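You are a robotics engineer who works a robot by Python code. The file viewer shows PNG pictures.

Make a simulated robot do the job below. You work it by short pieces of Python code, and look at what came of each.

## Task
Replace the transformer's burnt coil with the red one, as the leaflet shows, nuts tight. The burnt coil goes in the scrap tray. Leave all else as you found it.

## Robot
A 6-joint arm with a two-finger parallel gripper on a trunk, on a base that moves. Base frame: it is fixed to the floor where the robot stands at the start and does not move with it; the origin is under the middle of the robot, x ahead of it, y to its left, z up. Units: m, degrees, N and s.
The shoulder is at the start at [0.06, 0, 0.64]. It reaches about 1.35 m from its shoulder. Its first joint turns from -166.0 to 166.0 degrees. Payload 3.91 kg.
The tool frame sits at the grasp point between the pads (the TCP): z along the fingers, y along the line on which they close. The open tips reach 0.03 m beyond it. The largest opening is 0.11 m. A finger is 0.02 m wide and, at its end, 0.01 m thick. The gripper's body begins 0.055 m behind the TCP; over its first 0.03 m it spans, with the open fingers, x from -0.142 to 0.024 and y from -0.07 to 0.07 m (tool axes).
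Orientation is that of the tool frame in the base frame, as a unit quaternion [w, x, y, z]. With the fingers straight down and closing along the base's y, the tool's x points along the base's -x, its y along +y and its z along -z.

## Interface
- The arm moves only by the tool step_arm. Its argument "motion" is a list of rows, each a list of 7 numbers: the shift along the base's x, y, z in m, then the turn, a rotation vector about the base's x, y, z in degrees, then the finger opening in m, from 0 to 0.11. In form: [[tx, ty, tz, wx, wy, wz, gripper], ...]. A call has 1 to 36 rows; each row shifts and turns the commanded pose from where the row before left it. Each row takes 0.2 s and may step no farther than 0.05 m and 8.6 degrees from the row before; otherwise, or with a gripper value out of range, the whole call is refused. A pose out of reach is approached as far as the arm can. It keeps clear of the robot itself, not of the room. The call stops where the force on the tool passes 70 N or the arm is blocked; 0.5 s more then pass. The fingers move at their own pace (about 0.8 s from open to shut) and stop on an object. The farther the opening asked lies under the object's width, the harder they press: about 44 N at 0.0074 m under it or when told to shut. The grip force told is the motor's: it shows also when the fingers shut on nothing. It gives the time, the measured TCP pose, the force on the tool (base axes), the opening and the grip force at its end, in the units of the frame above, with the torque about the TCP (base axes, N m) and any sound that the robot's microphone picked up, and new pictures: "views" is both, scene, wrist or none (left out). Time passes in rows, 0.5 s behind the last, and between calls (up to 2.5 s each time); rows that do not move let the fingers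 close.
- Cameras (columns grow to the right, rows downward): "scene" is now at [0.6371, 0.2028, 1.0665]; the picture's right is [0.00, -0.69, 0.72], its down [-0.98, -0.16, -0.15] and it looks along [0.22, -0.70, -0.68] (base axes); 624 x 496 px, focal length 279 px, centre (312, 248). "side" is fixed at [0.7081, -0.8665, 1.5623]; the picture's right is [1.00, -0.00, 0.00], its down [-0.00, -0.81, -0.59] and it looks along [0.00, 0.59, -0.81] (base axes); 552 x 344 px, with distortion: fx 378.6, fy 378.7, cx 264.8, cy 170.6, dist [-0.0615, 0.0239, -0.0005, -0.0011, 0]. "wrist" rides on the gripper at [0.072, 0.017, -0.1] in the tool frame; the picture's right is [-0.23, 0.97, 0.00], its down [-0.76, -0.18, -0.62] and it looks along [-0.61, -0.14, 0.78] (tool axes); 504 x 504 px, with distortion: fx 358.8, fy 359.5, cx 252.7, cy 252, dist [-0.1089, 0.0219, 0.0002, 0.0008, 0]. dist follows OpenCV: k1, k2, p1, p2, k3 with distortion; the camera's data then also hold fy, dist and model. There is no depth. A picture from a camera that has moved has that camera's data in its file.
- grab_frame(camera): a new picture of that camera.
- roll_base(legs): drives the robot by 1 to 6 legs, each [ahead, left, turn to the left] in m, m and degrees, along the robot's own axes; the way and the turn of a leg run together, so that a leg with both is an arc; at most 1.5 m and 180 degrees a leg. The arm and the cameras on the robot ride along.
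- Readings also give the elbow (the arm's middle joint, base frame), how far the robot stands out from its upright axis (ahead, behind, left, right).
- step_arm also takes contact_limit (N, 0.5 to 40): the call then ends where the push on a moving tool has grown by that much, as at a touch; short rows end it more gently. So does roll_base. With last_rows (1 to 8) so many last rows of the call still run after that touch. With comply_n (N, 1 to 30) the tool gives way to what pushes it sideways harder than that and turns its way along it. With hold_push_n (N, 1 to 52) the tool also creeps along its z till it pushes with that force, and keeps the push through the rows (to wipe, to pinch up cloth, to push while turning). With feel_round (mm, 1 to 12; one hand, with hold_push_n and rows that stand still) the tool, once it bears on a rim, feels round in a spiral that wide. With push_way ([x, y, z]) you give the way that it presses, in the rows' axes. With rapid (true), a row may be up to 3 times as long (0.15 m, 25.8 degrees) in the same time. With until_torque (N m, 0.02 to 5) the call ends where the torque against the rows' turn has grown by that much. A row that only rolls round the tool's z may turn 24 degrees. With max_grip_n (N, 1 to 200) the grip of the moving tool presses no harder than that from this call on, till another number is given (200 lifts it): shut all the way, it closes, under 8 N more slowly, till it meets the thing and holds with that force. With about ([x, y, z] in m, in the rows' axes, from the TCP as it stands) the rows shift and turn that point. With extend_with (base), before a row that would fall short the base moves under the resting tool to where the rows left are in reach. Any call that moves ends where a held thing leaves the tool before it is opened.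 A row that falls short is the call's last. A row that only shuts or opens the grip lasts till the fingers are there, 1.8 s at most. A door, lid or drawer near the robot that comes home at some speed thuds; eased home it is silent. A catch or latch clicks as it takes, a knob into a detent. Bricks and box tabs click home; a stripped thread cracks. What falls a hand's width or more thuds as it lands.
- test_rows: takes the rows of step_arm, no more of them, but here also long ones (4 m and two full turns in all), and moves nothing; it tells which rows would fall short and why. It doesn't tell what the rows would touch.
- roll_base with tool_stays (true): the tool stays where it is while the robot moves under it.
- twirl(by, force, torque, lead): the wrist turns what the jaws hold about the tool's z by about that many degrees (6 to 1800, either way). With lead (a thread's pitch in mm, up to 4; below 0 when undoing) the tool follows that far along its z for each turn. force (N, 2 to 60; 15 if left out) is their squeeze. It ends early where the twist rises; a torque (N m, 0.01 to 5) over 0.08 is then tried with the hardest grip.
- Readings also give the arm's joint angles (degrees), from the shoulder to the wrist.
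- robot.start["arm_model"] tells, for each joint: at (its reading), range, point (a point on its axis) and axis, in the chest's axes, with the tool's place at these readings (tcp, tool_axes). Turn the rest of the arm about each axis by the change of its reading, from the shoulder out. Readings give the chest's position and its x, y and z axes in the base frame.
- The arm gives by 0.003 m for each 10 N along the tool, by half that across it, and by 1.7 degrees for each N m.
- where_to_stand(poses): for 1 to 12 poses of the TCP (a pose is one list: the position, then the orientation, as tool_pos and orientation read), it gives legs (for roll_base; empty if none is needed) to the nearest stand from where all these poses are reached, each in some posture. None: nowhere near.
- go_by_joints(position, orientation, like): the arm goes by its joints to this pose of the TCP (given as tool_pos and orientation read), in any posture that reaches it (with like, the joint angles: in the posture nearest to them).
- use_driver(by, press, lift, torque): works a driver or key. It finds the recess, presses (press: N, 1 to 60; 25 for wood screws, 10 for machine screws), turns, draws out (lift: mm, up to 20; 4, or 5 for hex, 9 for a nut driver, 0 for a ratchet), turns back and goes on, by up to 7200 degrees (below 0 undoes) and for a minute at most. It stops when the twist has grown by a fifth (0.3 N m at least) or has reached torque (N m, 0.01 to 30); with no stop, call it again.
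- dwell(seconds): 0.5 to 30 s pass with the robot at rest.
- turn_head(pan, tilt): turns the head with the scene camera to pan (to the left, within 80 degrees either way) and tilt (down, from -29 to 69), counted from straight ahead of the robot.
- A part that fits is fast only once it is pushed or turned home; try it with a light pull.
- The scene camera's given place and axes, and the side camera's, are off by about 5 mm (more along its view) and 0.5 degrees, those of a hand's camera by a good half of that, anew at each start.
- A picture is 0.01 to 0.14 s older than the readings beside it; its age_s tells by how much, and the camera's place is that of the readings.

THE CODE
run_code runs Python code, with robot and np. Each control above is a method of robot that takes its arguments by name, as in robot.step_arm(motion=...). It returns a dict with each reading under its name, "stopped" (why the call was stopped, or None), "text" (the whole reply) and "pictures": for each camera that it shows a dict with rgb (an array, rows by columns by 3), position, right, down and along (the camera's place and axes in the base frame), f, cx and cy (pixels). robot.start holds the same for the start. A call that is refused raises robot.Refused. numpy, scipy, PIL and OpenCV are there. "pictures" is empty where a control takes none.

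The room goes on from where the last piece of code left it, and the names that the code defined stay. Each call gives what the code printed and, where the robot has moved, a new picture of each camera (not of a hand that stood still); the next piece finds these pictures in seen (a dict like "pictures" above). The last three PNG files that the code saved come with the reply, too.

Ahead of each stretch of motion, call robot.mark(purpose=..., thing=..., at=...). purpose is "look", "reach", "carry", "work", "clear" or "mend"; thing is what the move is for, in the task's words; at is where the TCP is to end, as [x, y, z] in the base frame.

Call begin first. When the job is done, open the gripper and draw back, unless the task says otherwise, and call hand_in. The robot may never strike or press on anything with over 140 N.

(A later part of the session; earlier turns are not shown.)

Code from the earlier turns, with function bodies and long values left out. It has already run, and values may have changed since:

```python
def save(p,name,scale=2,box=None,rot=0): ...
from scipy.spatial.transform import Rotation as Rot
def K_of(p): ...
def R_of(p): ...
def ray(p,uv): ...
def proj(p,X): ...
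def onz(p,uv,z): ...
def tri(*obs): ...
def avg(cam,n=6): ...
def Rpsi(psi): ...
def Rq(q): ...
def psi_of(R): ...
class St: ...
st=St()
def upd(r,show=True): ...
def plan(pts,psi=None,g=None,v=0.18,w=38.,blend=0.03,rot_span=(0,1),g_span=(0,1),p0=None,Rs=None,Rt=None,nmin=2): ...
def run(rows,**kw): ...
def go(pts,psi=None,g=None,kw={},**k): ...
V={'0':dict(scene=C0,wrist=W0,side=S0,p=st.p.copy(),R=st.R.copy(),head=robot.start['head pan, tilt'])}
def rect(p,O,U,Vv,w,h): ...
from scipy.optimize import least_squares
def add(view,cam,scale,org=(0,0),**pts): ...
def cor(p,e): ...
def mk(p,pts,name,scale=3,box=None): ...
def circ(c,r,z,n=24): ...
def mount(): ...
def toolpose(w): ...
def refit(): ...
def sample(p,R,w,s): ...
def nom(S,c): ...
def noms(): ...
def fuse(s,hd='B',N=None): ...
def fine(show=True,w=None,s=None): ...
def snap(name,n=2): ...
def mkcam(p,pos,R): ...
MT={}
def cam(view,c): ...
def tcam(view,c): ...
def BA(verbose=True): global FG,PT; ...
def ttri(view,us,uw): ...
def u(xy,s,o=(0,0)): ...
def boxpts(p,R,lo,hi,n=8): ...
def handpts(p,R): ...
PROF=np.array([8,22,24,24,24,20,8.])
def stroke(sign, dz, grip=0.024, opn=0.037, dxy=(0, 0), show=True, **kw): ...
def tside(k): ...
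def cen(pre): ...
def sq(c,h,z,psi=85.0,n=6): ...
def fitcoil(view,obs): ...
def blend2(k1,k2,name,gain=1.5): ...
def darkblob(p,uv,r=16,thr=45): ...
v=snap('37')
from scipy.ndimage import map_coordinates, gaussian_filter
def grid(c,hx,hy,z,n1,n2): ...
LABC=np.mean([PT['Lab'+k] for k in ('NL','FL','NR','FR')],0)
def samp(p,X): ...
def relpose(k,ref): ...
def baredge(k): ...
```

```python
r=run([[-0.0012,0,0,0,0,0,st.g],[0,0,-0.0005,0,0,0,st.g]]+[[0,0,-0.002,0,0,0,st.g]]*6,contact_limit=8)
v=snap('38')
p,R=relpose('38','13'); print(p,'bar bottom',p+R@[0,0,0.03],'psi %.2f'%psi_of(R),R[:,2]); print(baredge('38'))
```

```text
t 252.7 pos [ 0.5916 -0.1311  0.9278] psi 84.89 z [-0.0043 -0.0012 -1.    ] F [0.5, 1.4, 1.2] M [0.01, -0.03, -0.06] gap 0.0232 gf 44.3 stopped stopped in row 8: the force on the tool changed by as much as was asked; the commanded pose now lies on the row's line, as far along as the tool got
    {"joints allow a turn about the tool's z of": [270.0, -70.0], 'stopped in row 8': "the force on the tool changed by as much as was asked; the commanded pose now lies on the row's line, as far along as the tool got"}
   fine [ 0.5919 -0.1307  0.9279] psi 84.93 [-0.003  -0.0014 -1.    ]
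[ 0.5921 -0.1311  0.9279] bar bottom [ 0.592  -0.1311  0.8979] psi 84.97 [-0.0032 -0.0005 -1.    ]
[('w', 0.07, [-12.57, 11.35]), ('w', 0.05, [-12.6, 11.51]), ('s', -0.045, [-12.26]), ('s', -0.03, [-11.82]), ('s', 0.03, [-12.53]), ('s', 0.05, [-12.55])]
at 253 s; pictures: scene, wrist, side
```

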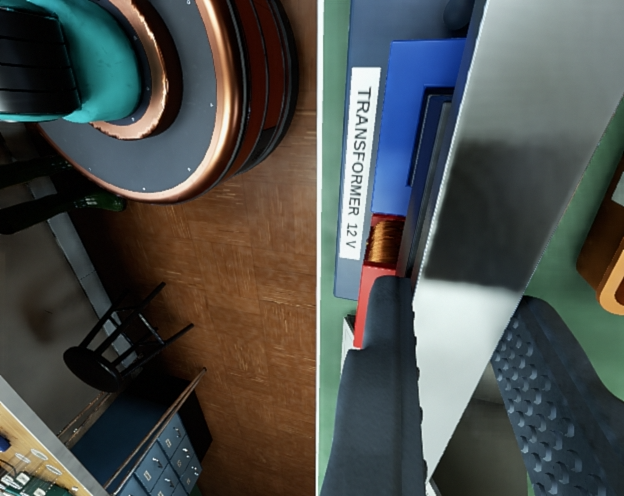

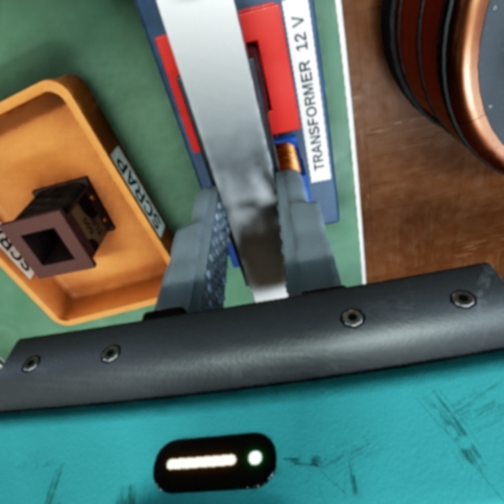

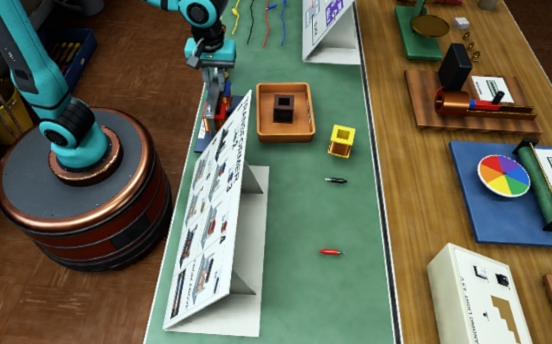

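```python
robot.mark(purpose='clear',thing='clamp bar',at=[*map(float,st.p[:2]),0.96])
run([[0,0,0,0,0,0,0.042]]); v=snap('39')
BA(['nut','stud']); fine()
N=PT['nutR']
robot.mark(purpose='reach',thing='right nut',at=[float(N[0]),float(N[1]),0.793])
p=st.p
go([[p[0],p[1],0.982],[N[0],N[1],0.982],[N[0],N[1],0.822]],psi=145,blend=[0.03,0.06],rot_span=(0.05,0.6),v=0.19,w=42)
run([[0,0,-0.006,0,0,0,st.g],[0,0,-0.003,0,0,0,st.g],[0,0,-0.001,0,0,0,st.g]])
v=snap('40')
def nuthole(k,guess):
    us=darkblob(V[k]['scene'],proj(tcam(k,'scene'),guess)[0],26,40); uw=darkblob(V[k]['wrist'],proj(tcam(k,'wrist'),guess)[0],16,100)
    X,e=ttri(k,us[0],uw[0]); print('hole',us,uw,X,e); return X
X=nuthole('40',st.R.T@(N-st.p)); print(st.p+st.R@X)
mk(V['39']['scene'],[],'a.png',2.5)
```

```text
t 253.3 pos [ 0.5915 -0.1315  0.9275] psi 84.89 z [-0.0043 -0.0012 -1.    ] F [-0.2, 0.4, 0.3] M [0.02, 0.01, -0.01] gap 0.042 gf 0.0 stopped None
    {'mean force': [0.26, 0.25, 0.5], "joints allow a turn about the tool's z of": [270.0, -70.0]}
   fine [ 0.5918 -0.1311  0.9276] psi 84.92 [-0.0036 -0.0012 -1.    ]
scene [ 0.5735  0.8678 -0.0048] [ 0.0416  0.2253 -0.1984] sd [0.2409 0.3899 0.6133]
wrist [ -0.0259   2.1848 -11.2673] [ 0.2641 -0.1193  0.0981] sd [0.2031 0.5112 0.6161]
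side [-3.9198  3.1382  5.2257] [-0.219   0.6384  0.1804] sd [2.6149 2.6412 3.3842]
finger [0.0095 0.0013 0.0296] mounts [ 0.0771  0.0179 -0.1102] [-0.0579  0.023  -0.0403]
rms 0.5307439746540515 finger res [ 0.7  1.5  3.1  1.2  1.1  0.8  0.6 -1.5 -0.  -1.6  2.1 -2.4  0.8 -1.9
  0.5  0.1  1.3 -0.5  4.7 -0.8  4.5 -2.5  1.   1.4 -1.   1.3  0.3  0.8
  2.1 -1.3 -0.4 -2.4  1.  -1. ]
  big ('0', 'scene', 'RTFR') [0.3267 2.3744]
  big ('1', 'wrist', 'KTNL') [ 1.6586 -0.5064]
  big ('2', 'scene', 'RTFR') [-1.304   0.0251]
  big ('3', 'scene', 'PFL') [0.4061 1.5756]
  big ('3', 'wrist', 'studL') [ 1.3018 -0.3617]
  big ('3', 'wrist', 'BTNR') [ 1.2506 -0.4326]
  big ('3', 'wrist', 'KTNL') [0.3657 3.2165]
  big ('4', 'wrist', 'studL') [ 2.044  -0.1208]
  big ('4', 'wrist', 'BarNL') [1.6761 0.5289]
  big ('6', 'wrist', 'PFL') [-1.3302 -0.6447]
  big ('6', 'wrist', 'BTFL') [-1.2077 -1.4306]
  big ('6', 'wrist', 'RTFR') [-0.5197 -1.2773]
  big ('8', 'wrist', 'studR') [3.1886 0.016 ]
  big ('8', 'wrist', 'KTNR') [2.8757 0.6559]
  big ('17', 'scene', 'BTFL') [-0.3973 -1.2784]
  big ('17', 'wrist', 'KTNL') [ 0.7435 -1.6266]
  big ('21', 'wrist', 'LegFR') [-1.4191  0.4165]
  big ('21', 'wrist', 'KTFR') [-1.4406  0.5184]
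nut9 [ 0.5857 -0.2177  0.9242] [0.3 0.2 0.8]
nutL [0.5929 0.1251 0.7776] [0.2 0.2 0.8]
nutR [0.5925 0.0691 0.7778] [0.2 0.2 0.8]
studL [ 0.6012 -0.0423  0.9227] [0.2 0.2 0.7]
studR [ 0.5857 -0.2177  0.9229] [0.2 0.2 0.8]
   fine [ 0.5918 -0.1311  0.9276] psi 84.92 [-0.0036 -0.0012 -1.    ]
t 257.0 pos [0.5926 0.0699 0.8234] psi 144.83 z [-0.0044 -0.0007 -1.    ] F [-0.8, 0.0, -0.6] M [-0.04, 0.0, 0.01] gap 0.042 gf 0.0 stopped None
    {"joints allow a turn about the tool's z of": [310.0, -30.0]}
t 257.8 pos [0.5915 0.0702 0.8134] psi 144.83 z [-0.0044 -0.0007 -1.    ] F [-0.1, -0.1, 0.1] M [-0.01, 0.0, 0.01] gap 0.042 gf 0.0 stopped None
    {"joints allow a turn about the tool's z of": [310.0, -30.0]}
   fine [0.5913 0.0698 0.8134] psi 144.95 [-0.005  -0.0013 -1.    ]
hole (array([442.3647, 301.6419]), np.int64(451)) (array([252.8492, 188.5952]), np.int64(189)) [ 0.0012 -0.      0.0349] [0.0001, 0.0001]
[0.5921 0.0691 0.7784]
at 258 s; pictures: scene, wrist, side, a.png
```

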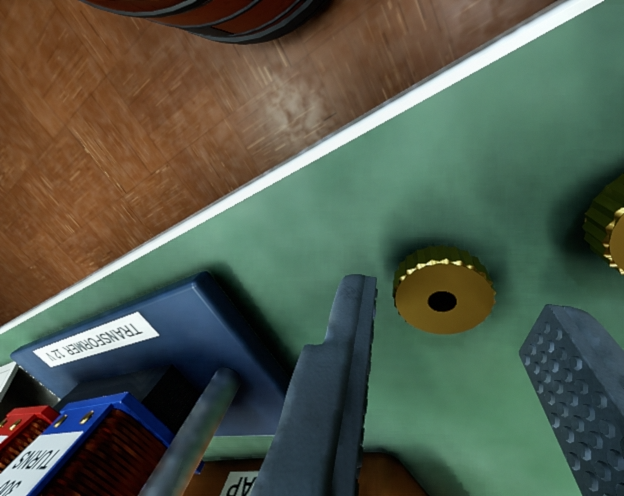

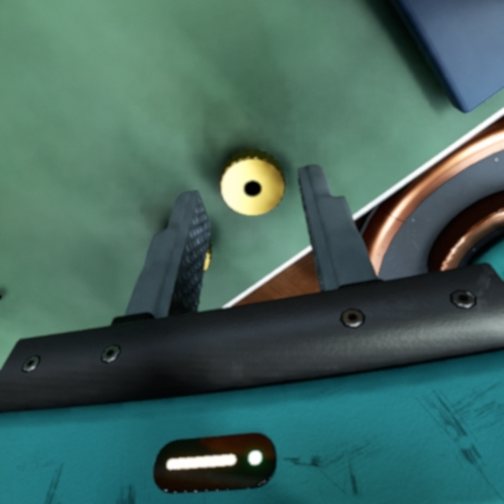

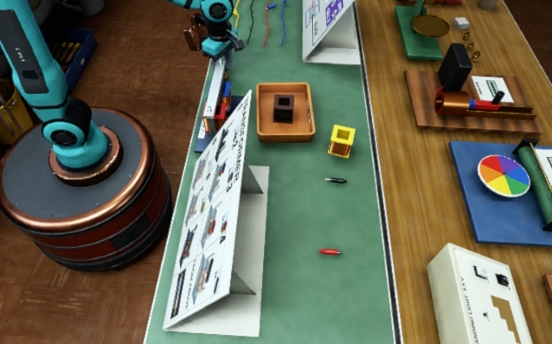

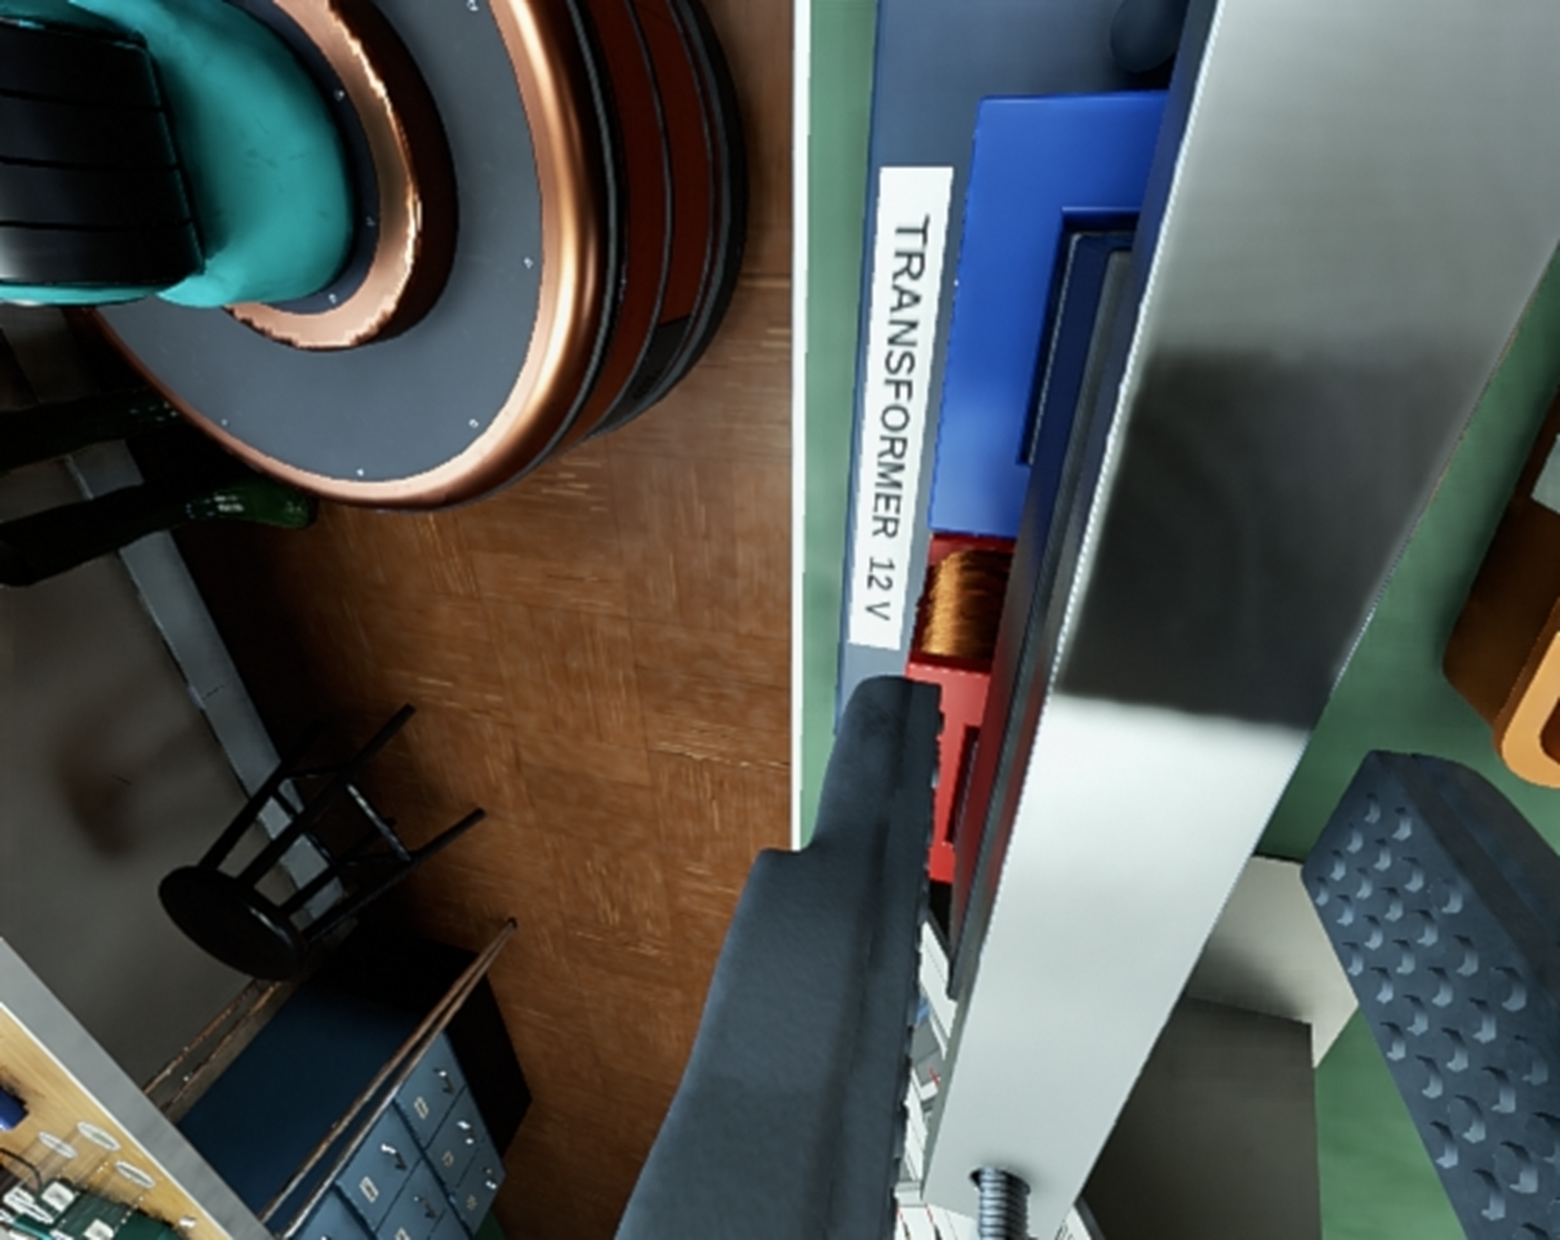

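```python
d=st.R@np.array([0.0011,0.0004,0])
run([[d[0],d[1],-0.008,0,-0.17,0,0.042],[0,0,-0.008,0,0,0,0.04],[0,0,-0.004,0,0,0,0.038]])
run([[0,0,0,0,0,0,0.021]]); v=snap('41'); X=nuthole('41',[0,0,0.015])
T=PT['studR'][:2]-(Rpsi(145)@X)[:2]
robot.mark(purpose='carry',thing='right nut',at=[*map(float,T),0.944])
p=st.p
r=go([[p[0],p[1],0.995],[T[0],T[1],0.995],[T[0],T[1],0.967]],psi=145,blend=[0.055,0.025],v=0.15)
if not r['stopped']: run([[0,0,-0.003,0,0,0,st.g],[0,0,-0.002,0,0,0,st.g],[0,0,-0.001,0,0,0,st.g]])
v=snap('42'); X=nuthole('42',[0,0,0.015]); print('target',T,'nut bottom',st.p+st.R@(X+[0,0,0.016]))
S=PT['studR']; pts=circ(S,0.004,0.9065,12)+circ(S,0.007,0.777,16)
mk(cam('42','scene'),pts+[PT['LabNR'],PT['LabFR']],'a.png',6,(340,90,560,350)); mk(cam('42','wrist'),pts,'b.png',8,(170,70,330,250))
```

```text
t 258.8 pos [0.5926 0.0698 0.7929] psi 144.98 z [ 0.0069  0.002  -1.    ] F [0.0, 0.4, 0.1] M [-0.01, 0.0, 0.03] gap 0.0393 gf 0.1 stopped None
    {"joints allow a turn about the tool's z of": [310.0, -30.0]}
t 259.5 pos [0.5927 0.0699 0.7926] psi 144.98 z [ 0.0063  0.0001 -1.    ] F [0.1, -0.3, 0.2] M [-0.03, -0.04, -0.03] gap 0.0268 gf 34.8 stopped None
    {'mean force': [0.04, -0.01, -0.02], "joints allow a turn about the tool's z of": [310.0, -30.0]}
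   fine [0.592  0.0695 0.7927] psi 144.97 [ 0.0056  0.001  -1.    ]
hole (array([456.494 , 353.0498]), np.int64(662)) (array([258.0857, 211.2375]), np.int64(461)) [0.0007 0.0008 0.0147] [0.0015, 0.0015]
t 264.0 pos [ 0.5858 -0.2183  0.9679] psi 145.20 z [-0.0006 -0.0019 -1.    ] F [0.5, 0.5, -0.3] M [0.01, 0.0, -0.02] gap 0.0268 gf 34.9 stopped None
    {"joints allow a turn about the tool's z of": [340.0, 0.0]}
t 265.1 pos [ 0.5851 -0.217   0.9601] psi 145.20 z [-0.0006 -0.0019 -1.    ] F [-0.6, 1.0, 0.7] M [0.02, -0.04, -0.02] gap 0.0268 gf 34.4 stopped None
    {"joints allow a turn about the tool's z of": [340.0, 0.0]}
   fine [ 0.5855 -0.218   0.9605] psi 145.10 [-0.0011 -0.0017 -1.    ]
hole (array([456.428 , 353.1891]), np.int64(653)) (array([252.0619, 214.8894]), np.int64(226)) [ 0.0004 -0.0005  0.0142] [0.0001, 0.0001]
target [ 0.5855 -0.2166] nut bottom [ 0.5861 -0.2178  0.9303]
at 265 s; pictures: scene, wrist, side, a.png, b.png
```

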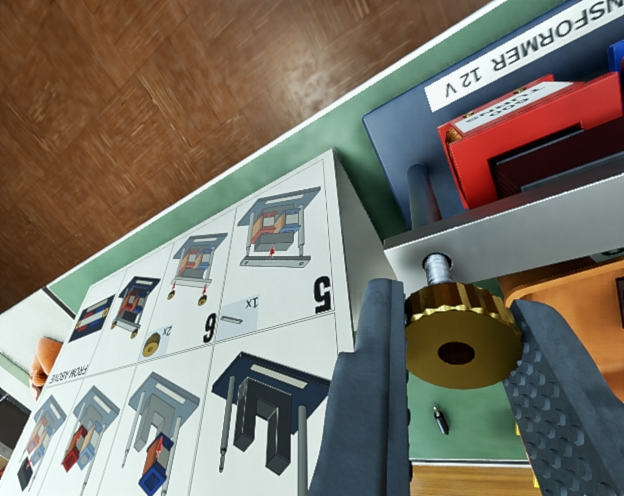

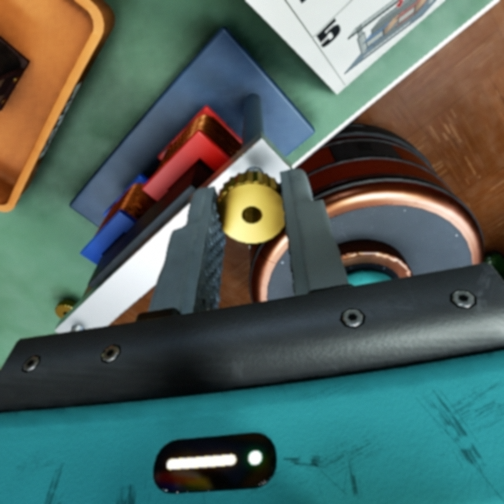

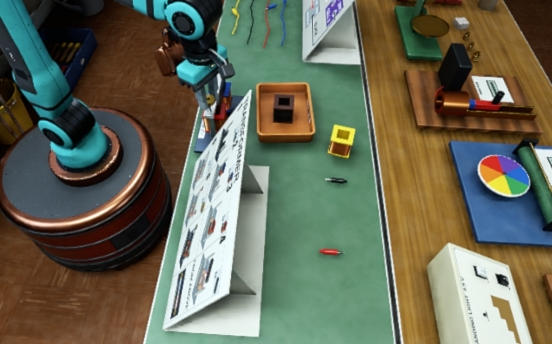

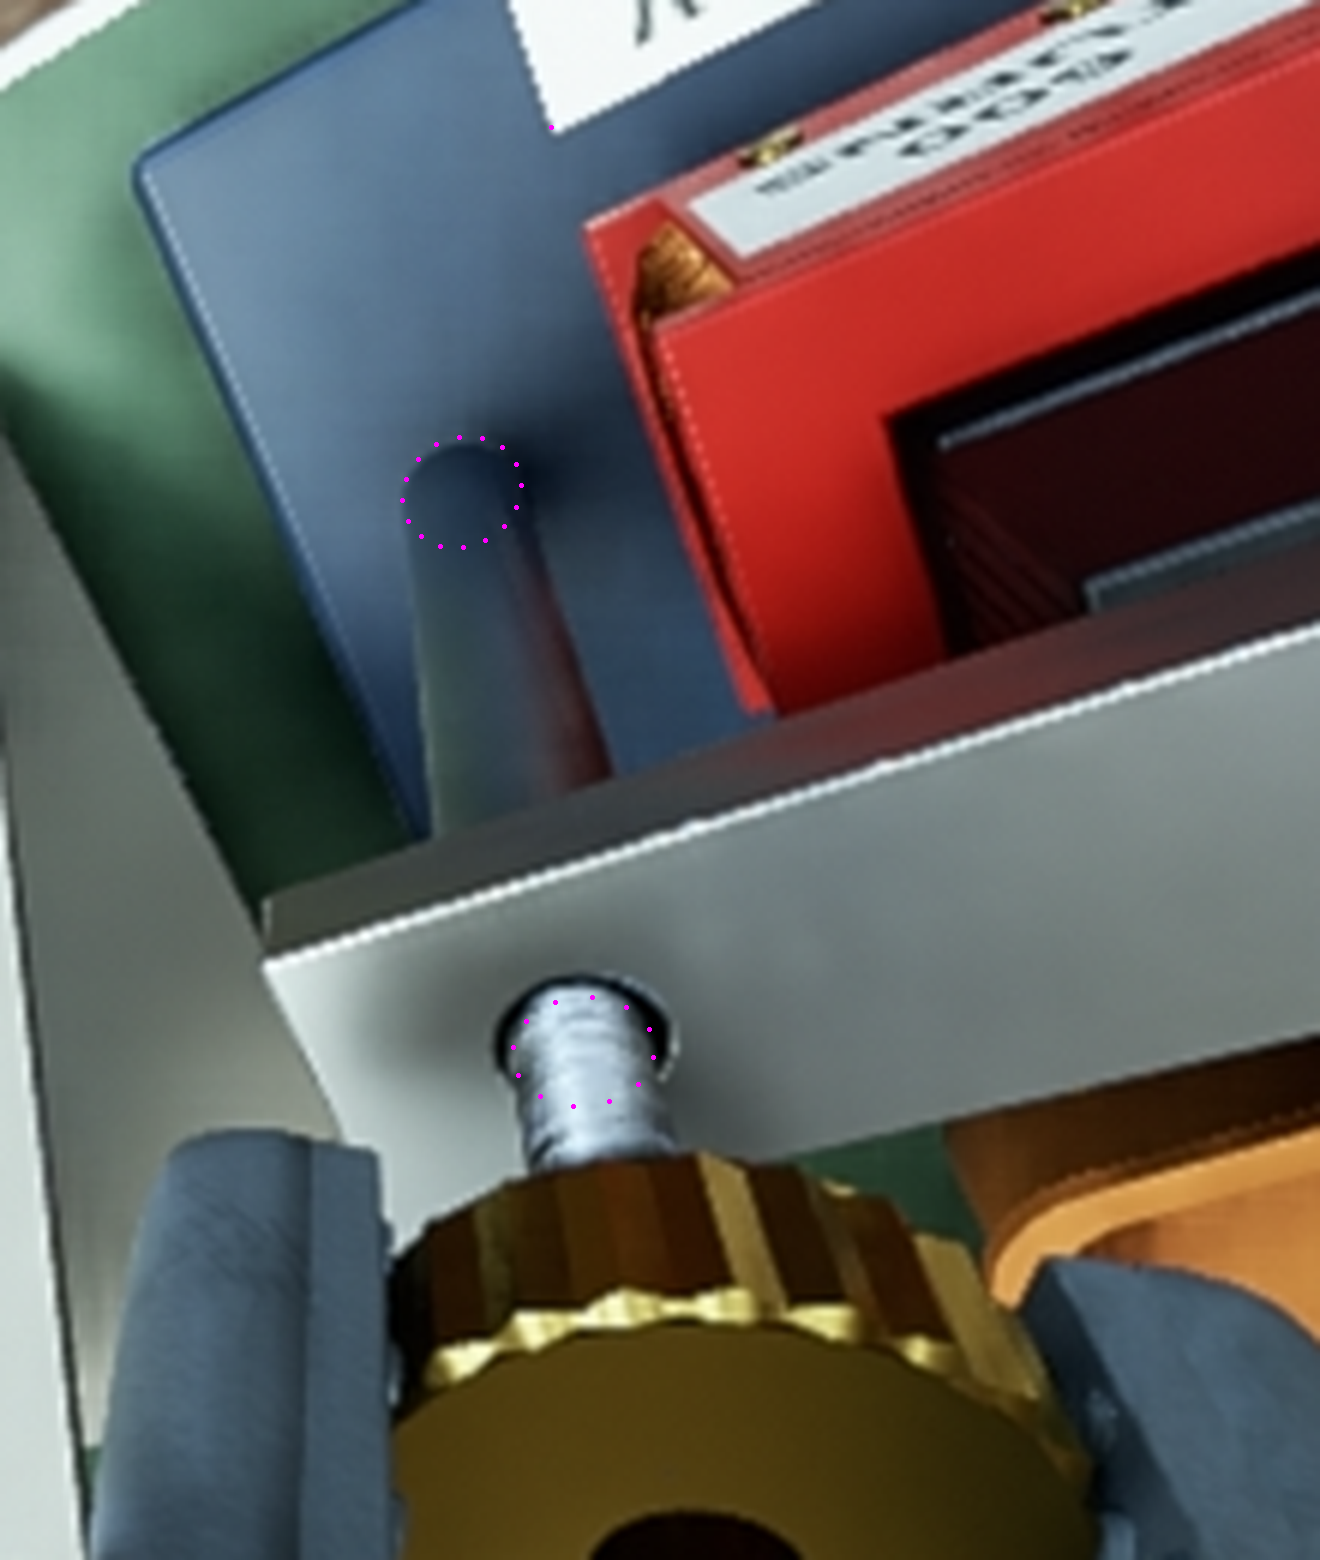

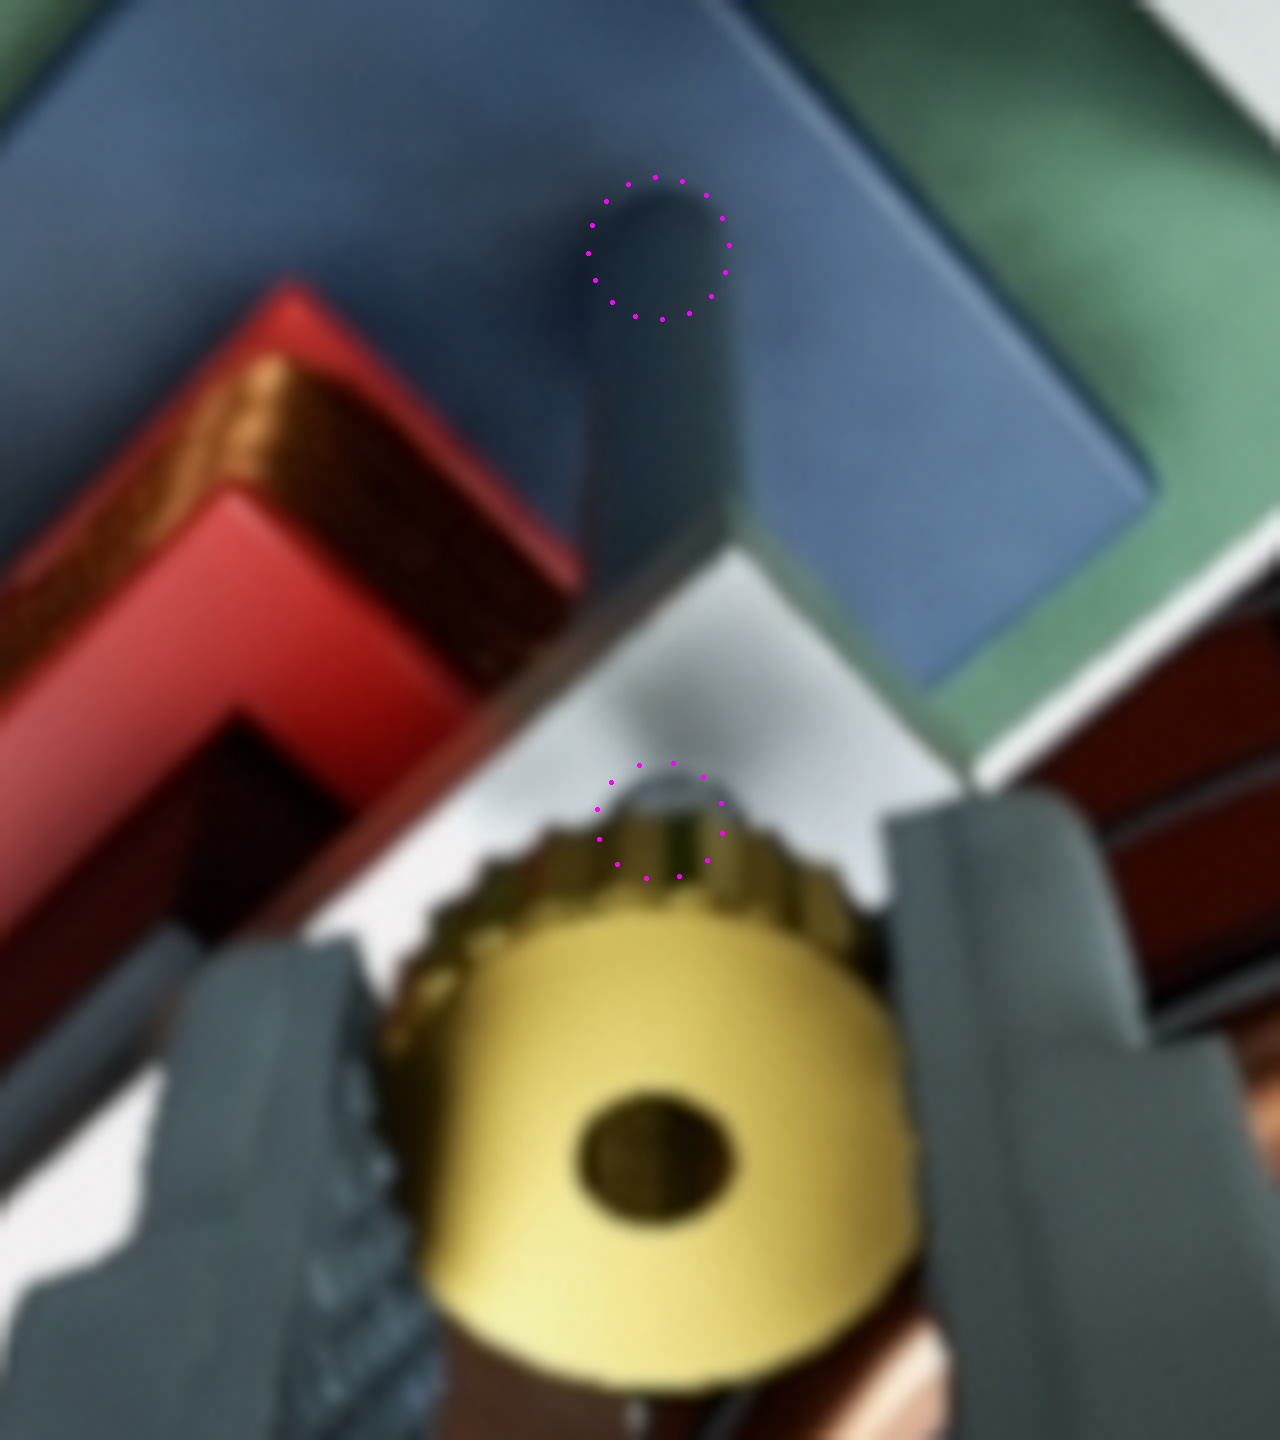

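```python
r=run([[-0.001,0.0005,-0.002,0,0,0,st.g]]+[[0,0,-0.002,0,0,0,st.g]]*11,contact_limit=4)
v=snap('43'); X=nuthole('43',[0,0,0.015]); print('nut top',st.p+st.R@X)
mk(v['scene'],[],'a.png',5,(324,200,624,440)); mk(v['wrist'],[],'b.png',5,(100,80,400,330))
```

```text
t 267.6 pos [ 0.5849 -0.2188  0.9455] psi 145.20 z [-0.0006 -0.0019 -1.    ] F [-0.8, -0.1, -0.3] M [0.03, -0.02, -0.02] gap 0.0268 gf 34.4 stopped stopped in row 10: the force on the tool changed by as much as was asked; the commanded pose now lies on the row's line, as far along as the tool got
    {"joints allow a turn about the tool's z of": [340.0, 0.0], 'stopped in row 10': "the force on the tool changed by as much as was asked; the commanded pose now lies on the row's line, as far along as the tool got"}
   fine [ 0.5849 -0.2188  0.945 ] psi 145.12 [-0.0007 -0.0017 -1.    ]
hole (array([456.452 , 352.7087]), np.int64(666)) (array([252.25  , 215.1466]), np.int64(232)) [ 0.0002 -0.0005  0.0143] [0.0001, 0.0001]
nut top [ 0.5853 -0.2186  0.9308]
at 268 s; pictures: scene, wrist, side, a.png, b.png
```

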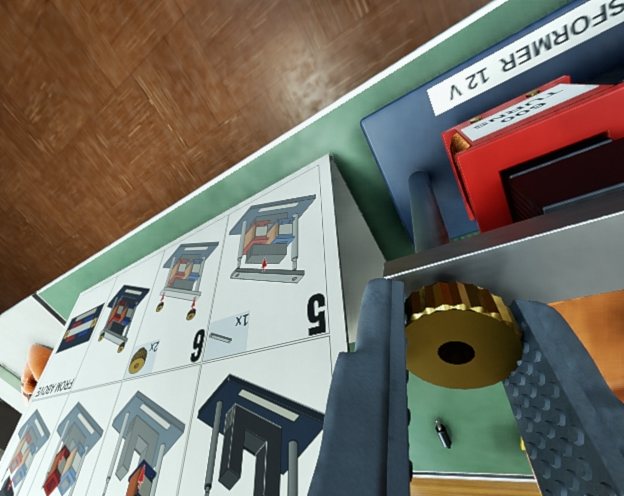

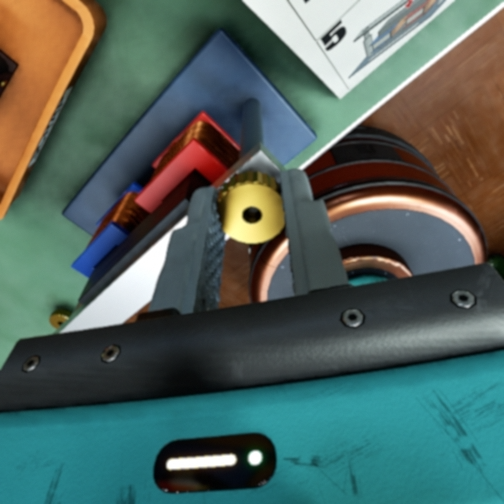

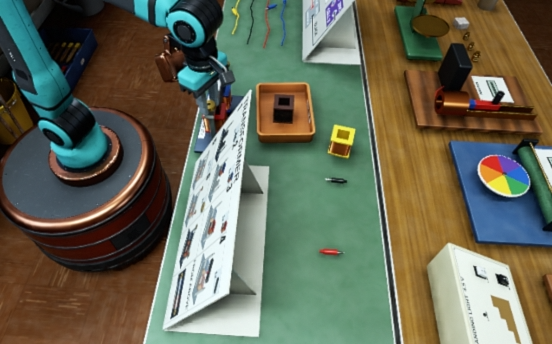

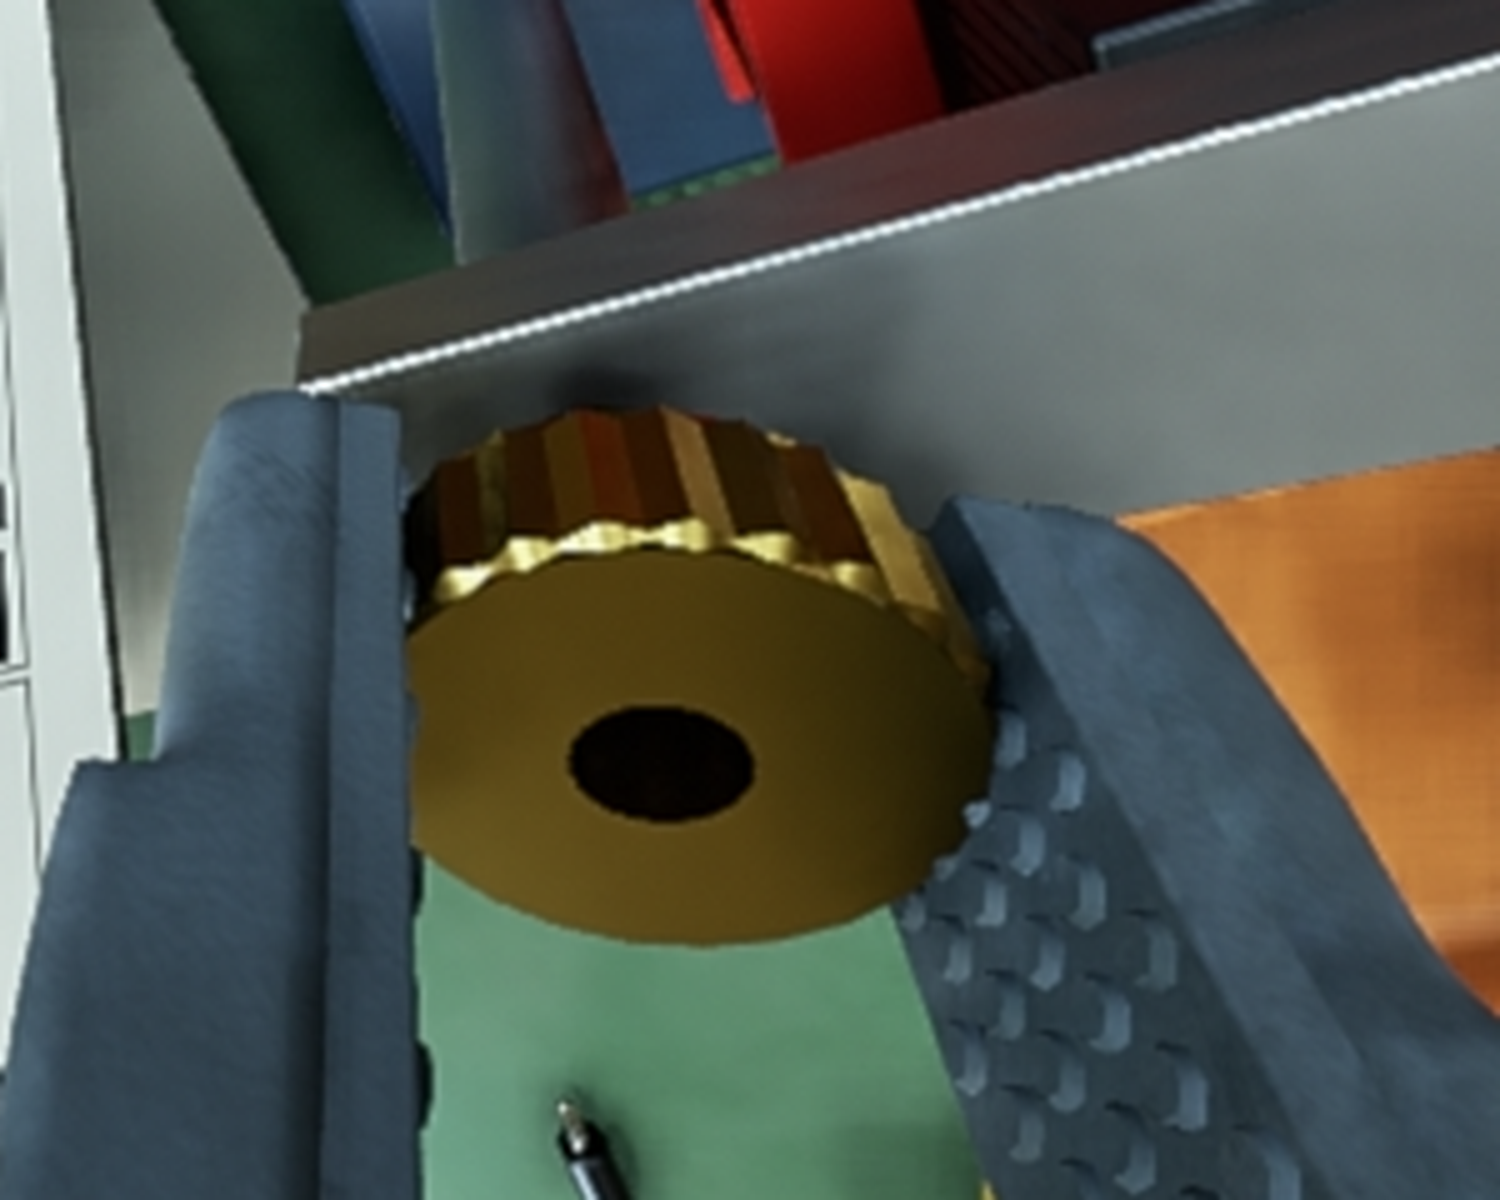

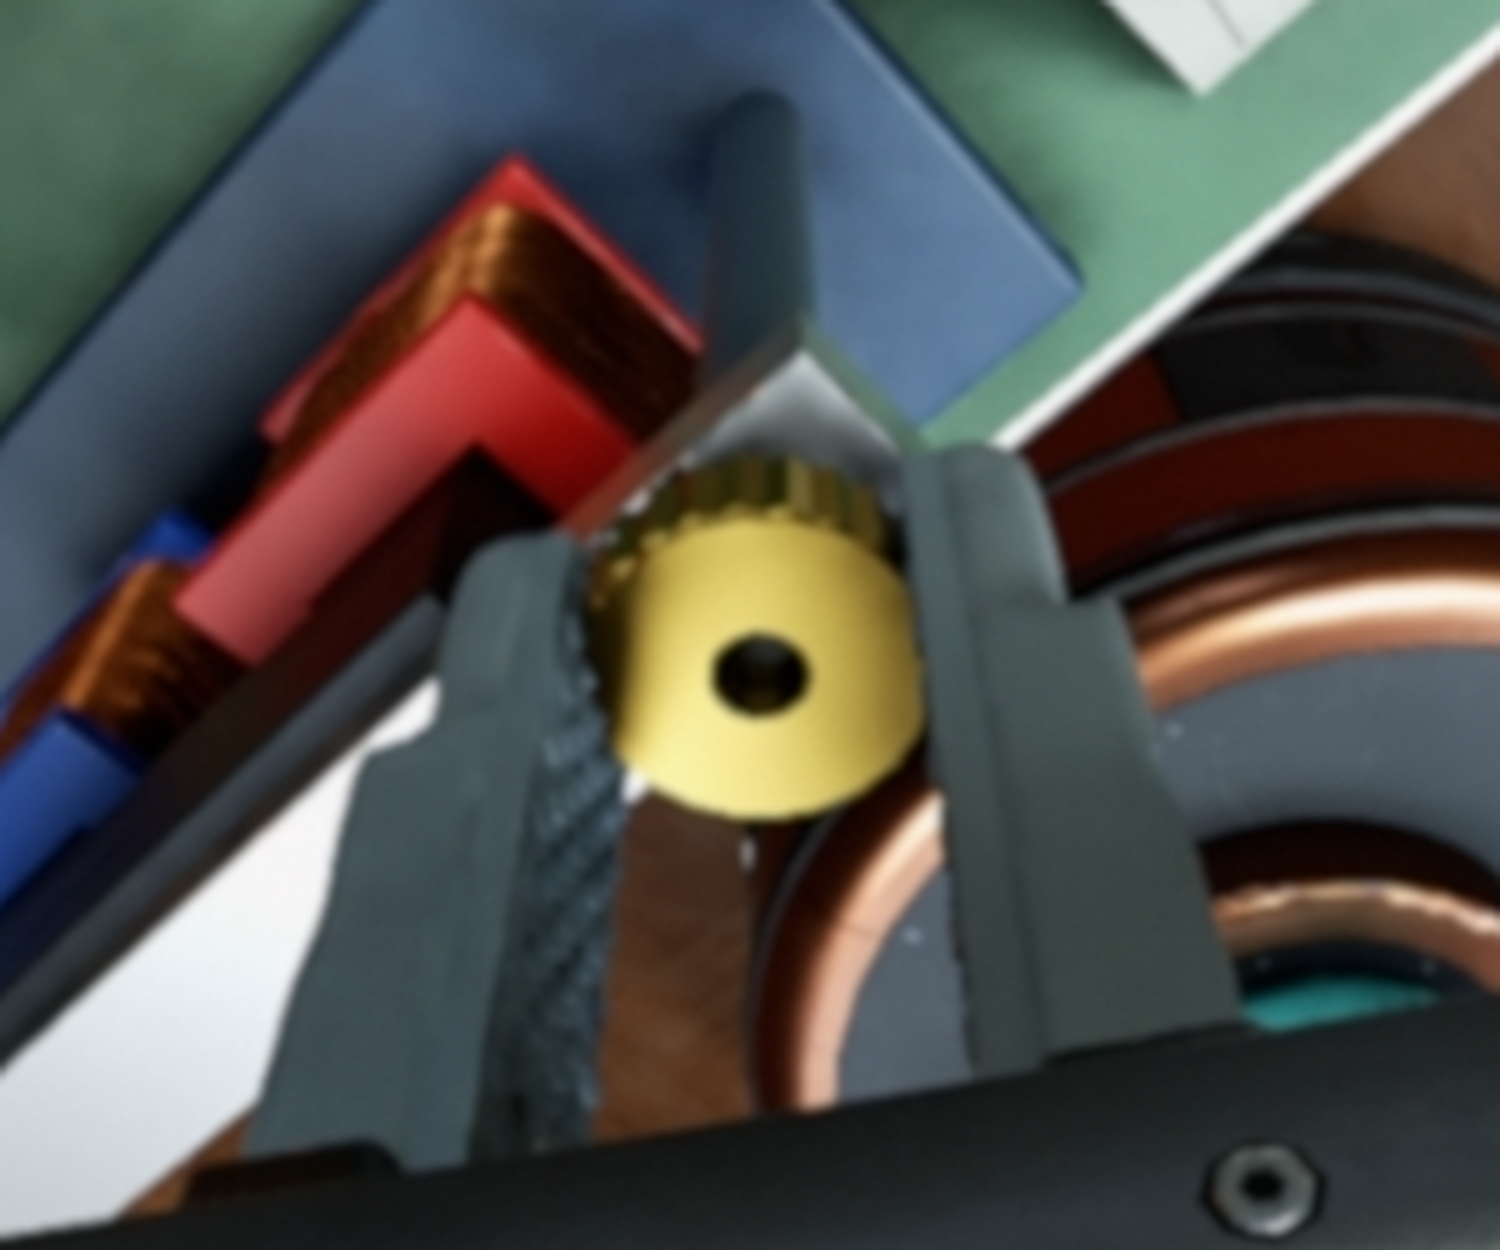

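```python
robot.mark(purpose='work',thing='right nut',at=[0.5852,-0.218,0.938])
g=0.024
r=run([[0,0,-0.0012,0,0,0,g]]+[[0,0,0,0,0,-a,g] for a in PROF],until_torque=0.35)
def nutz(k):
    snap(k,1); us=darkblob(V[k]['scene'],proj(tcam(k,'scene'),[0.0003,-0.0005,0.0145])[0],30,40); uw=darkblob(V[k]['wrist'],proj(tcam(k,'wrist'),[0,-0.0005,0.0145])[0]+[0,4],16,45)
    X,e=ttri(k,us[0],uw[0]); print('   nut in tool',X,e,us[1],uw[1],'world',st.p+st.R@X); return X
nutz('44')
if not r['stopped']:
    for i in range(2):
        r=stroke(-1,-0.0006,until_torque=0.35); nutz('45')
        if r['stopped']: break
v=V.get('45',V['44'])
mk(v['scene'],[],'a.png',5,(324,200,624,440)); mk(v['wrist'],[],'b.png',5,(100,80,400,330))
```

```text
t 269.7 pos [ 0.5842 -0.2176  0.9436] psi 15.06 z [-0.0005  0.004  -1.    ] F [-0.1, -4.6, -4.9] M [-0.07, -0.03, -0.01] gap 0.0271 gf 18.8 stopped None
    {"joints allow a turn about the tool's z of": [210.0, -130.0]}
   fine [ 0.5849 -0.2178  0.9435] psi 15.08 [-0.0013  0.0039 -1.    ]
   nut in tool [-0.0005  0.0005  0.0155] [0.0001, 0.0001] 583 329 world [ 0.5852 -0.2171  0.9279]
t 275.6 [ 0.5851 -0.2179  0.9434] psi 15.3 [-3.6, -1.8, -0.1] [-0.03, -0.01, 0.02] 0.0277 16.9 None None
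   fine [ 0.5853 -0.218   0.9433] psi 15.18 [-0.0044  0.0045 -1.    ]
   nut in tool [-0.0006  0.      0.0154] [0.0006, 0.0006] 530 215 world [ 0.5858 -0.2177  0.9279]
t 280.5 [ 0.5844 -0.218   0.943 ] psi 14.9 [-2.6, 0.2, -0.4] [-0.02, -0.01, 0.05] 0.0274 17.3 None None
   fine [ 0.5845 -0.2182  0.9426] psi 14.90 [-0.0005  0.0055 -1.    ]
   nut in tool [-0.0008  0.      0.0148] [0.0006, 0.0006] 512 202 world [ 0.5853 -0.2179  0.9278]
at 280 s; pictures: scene, wrist, side, a.png, b.png
```

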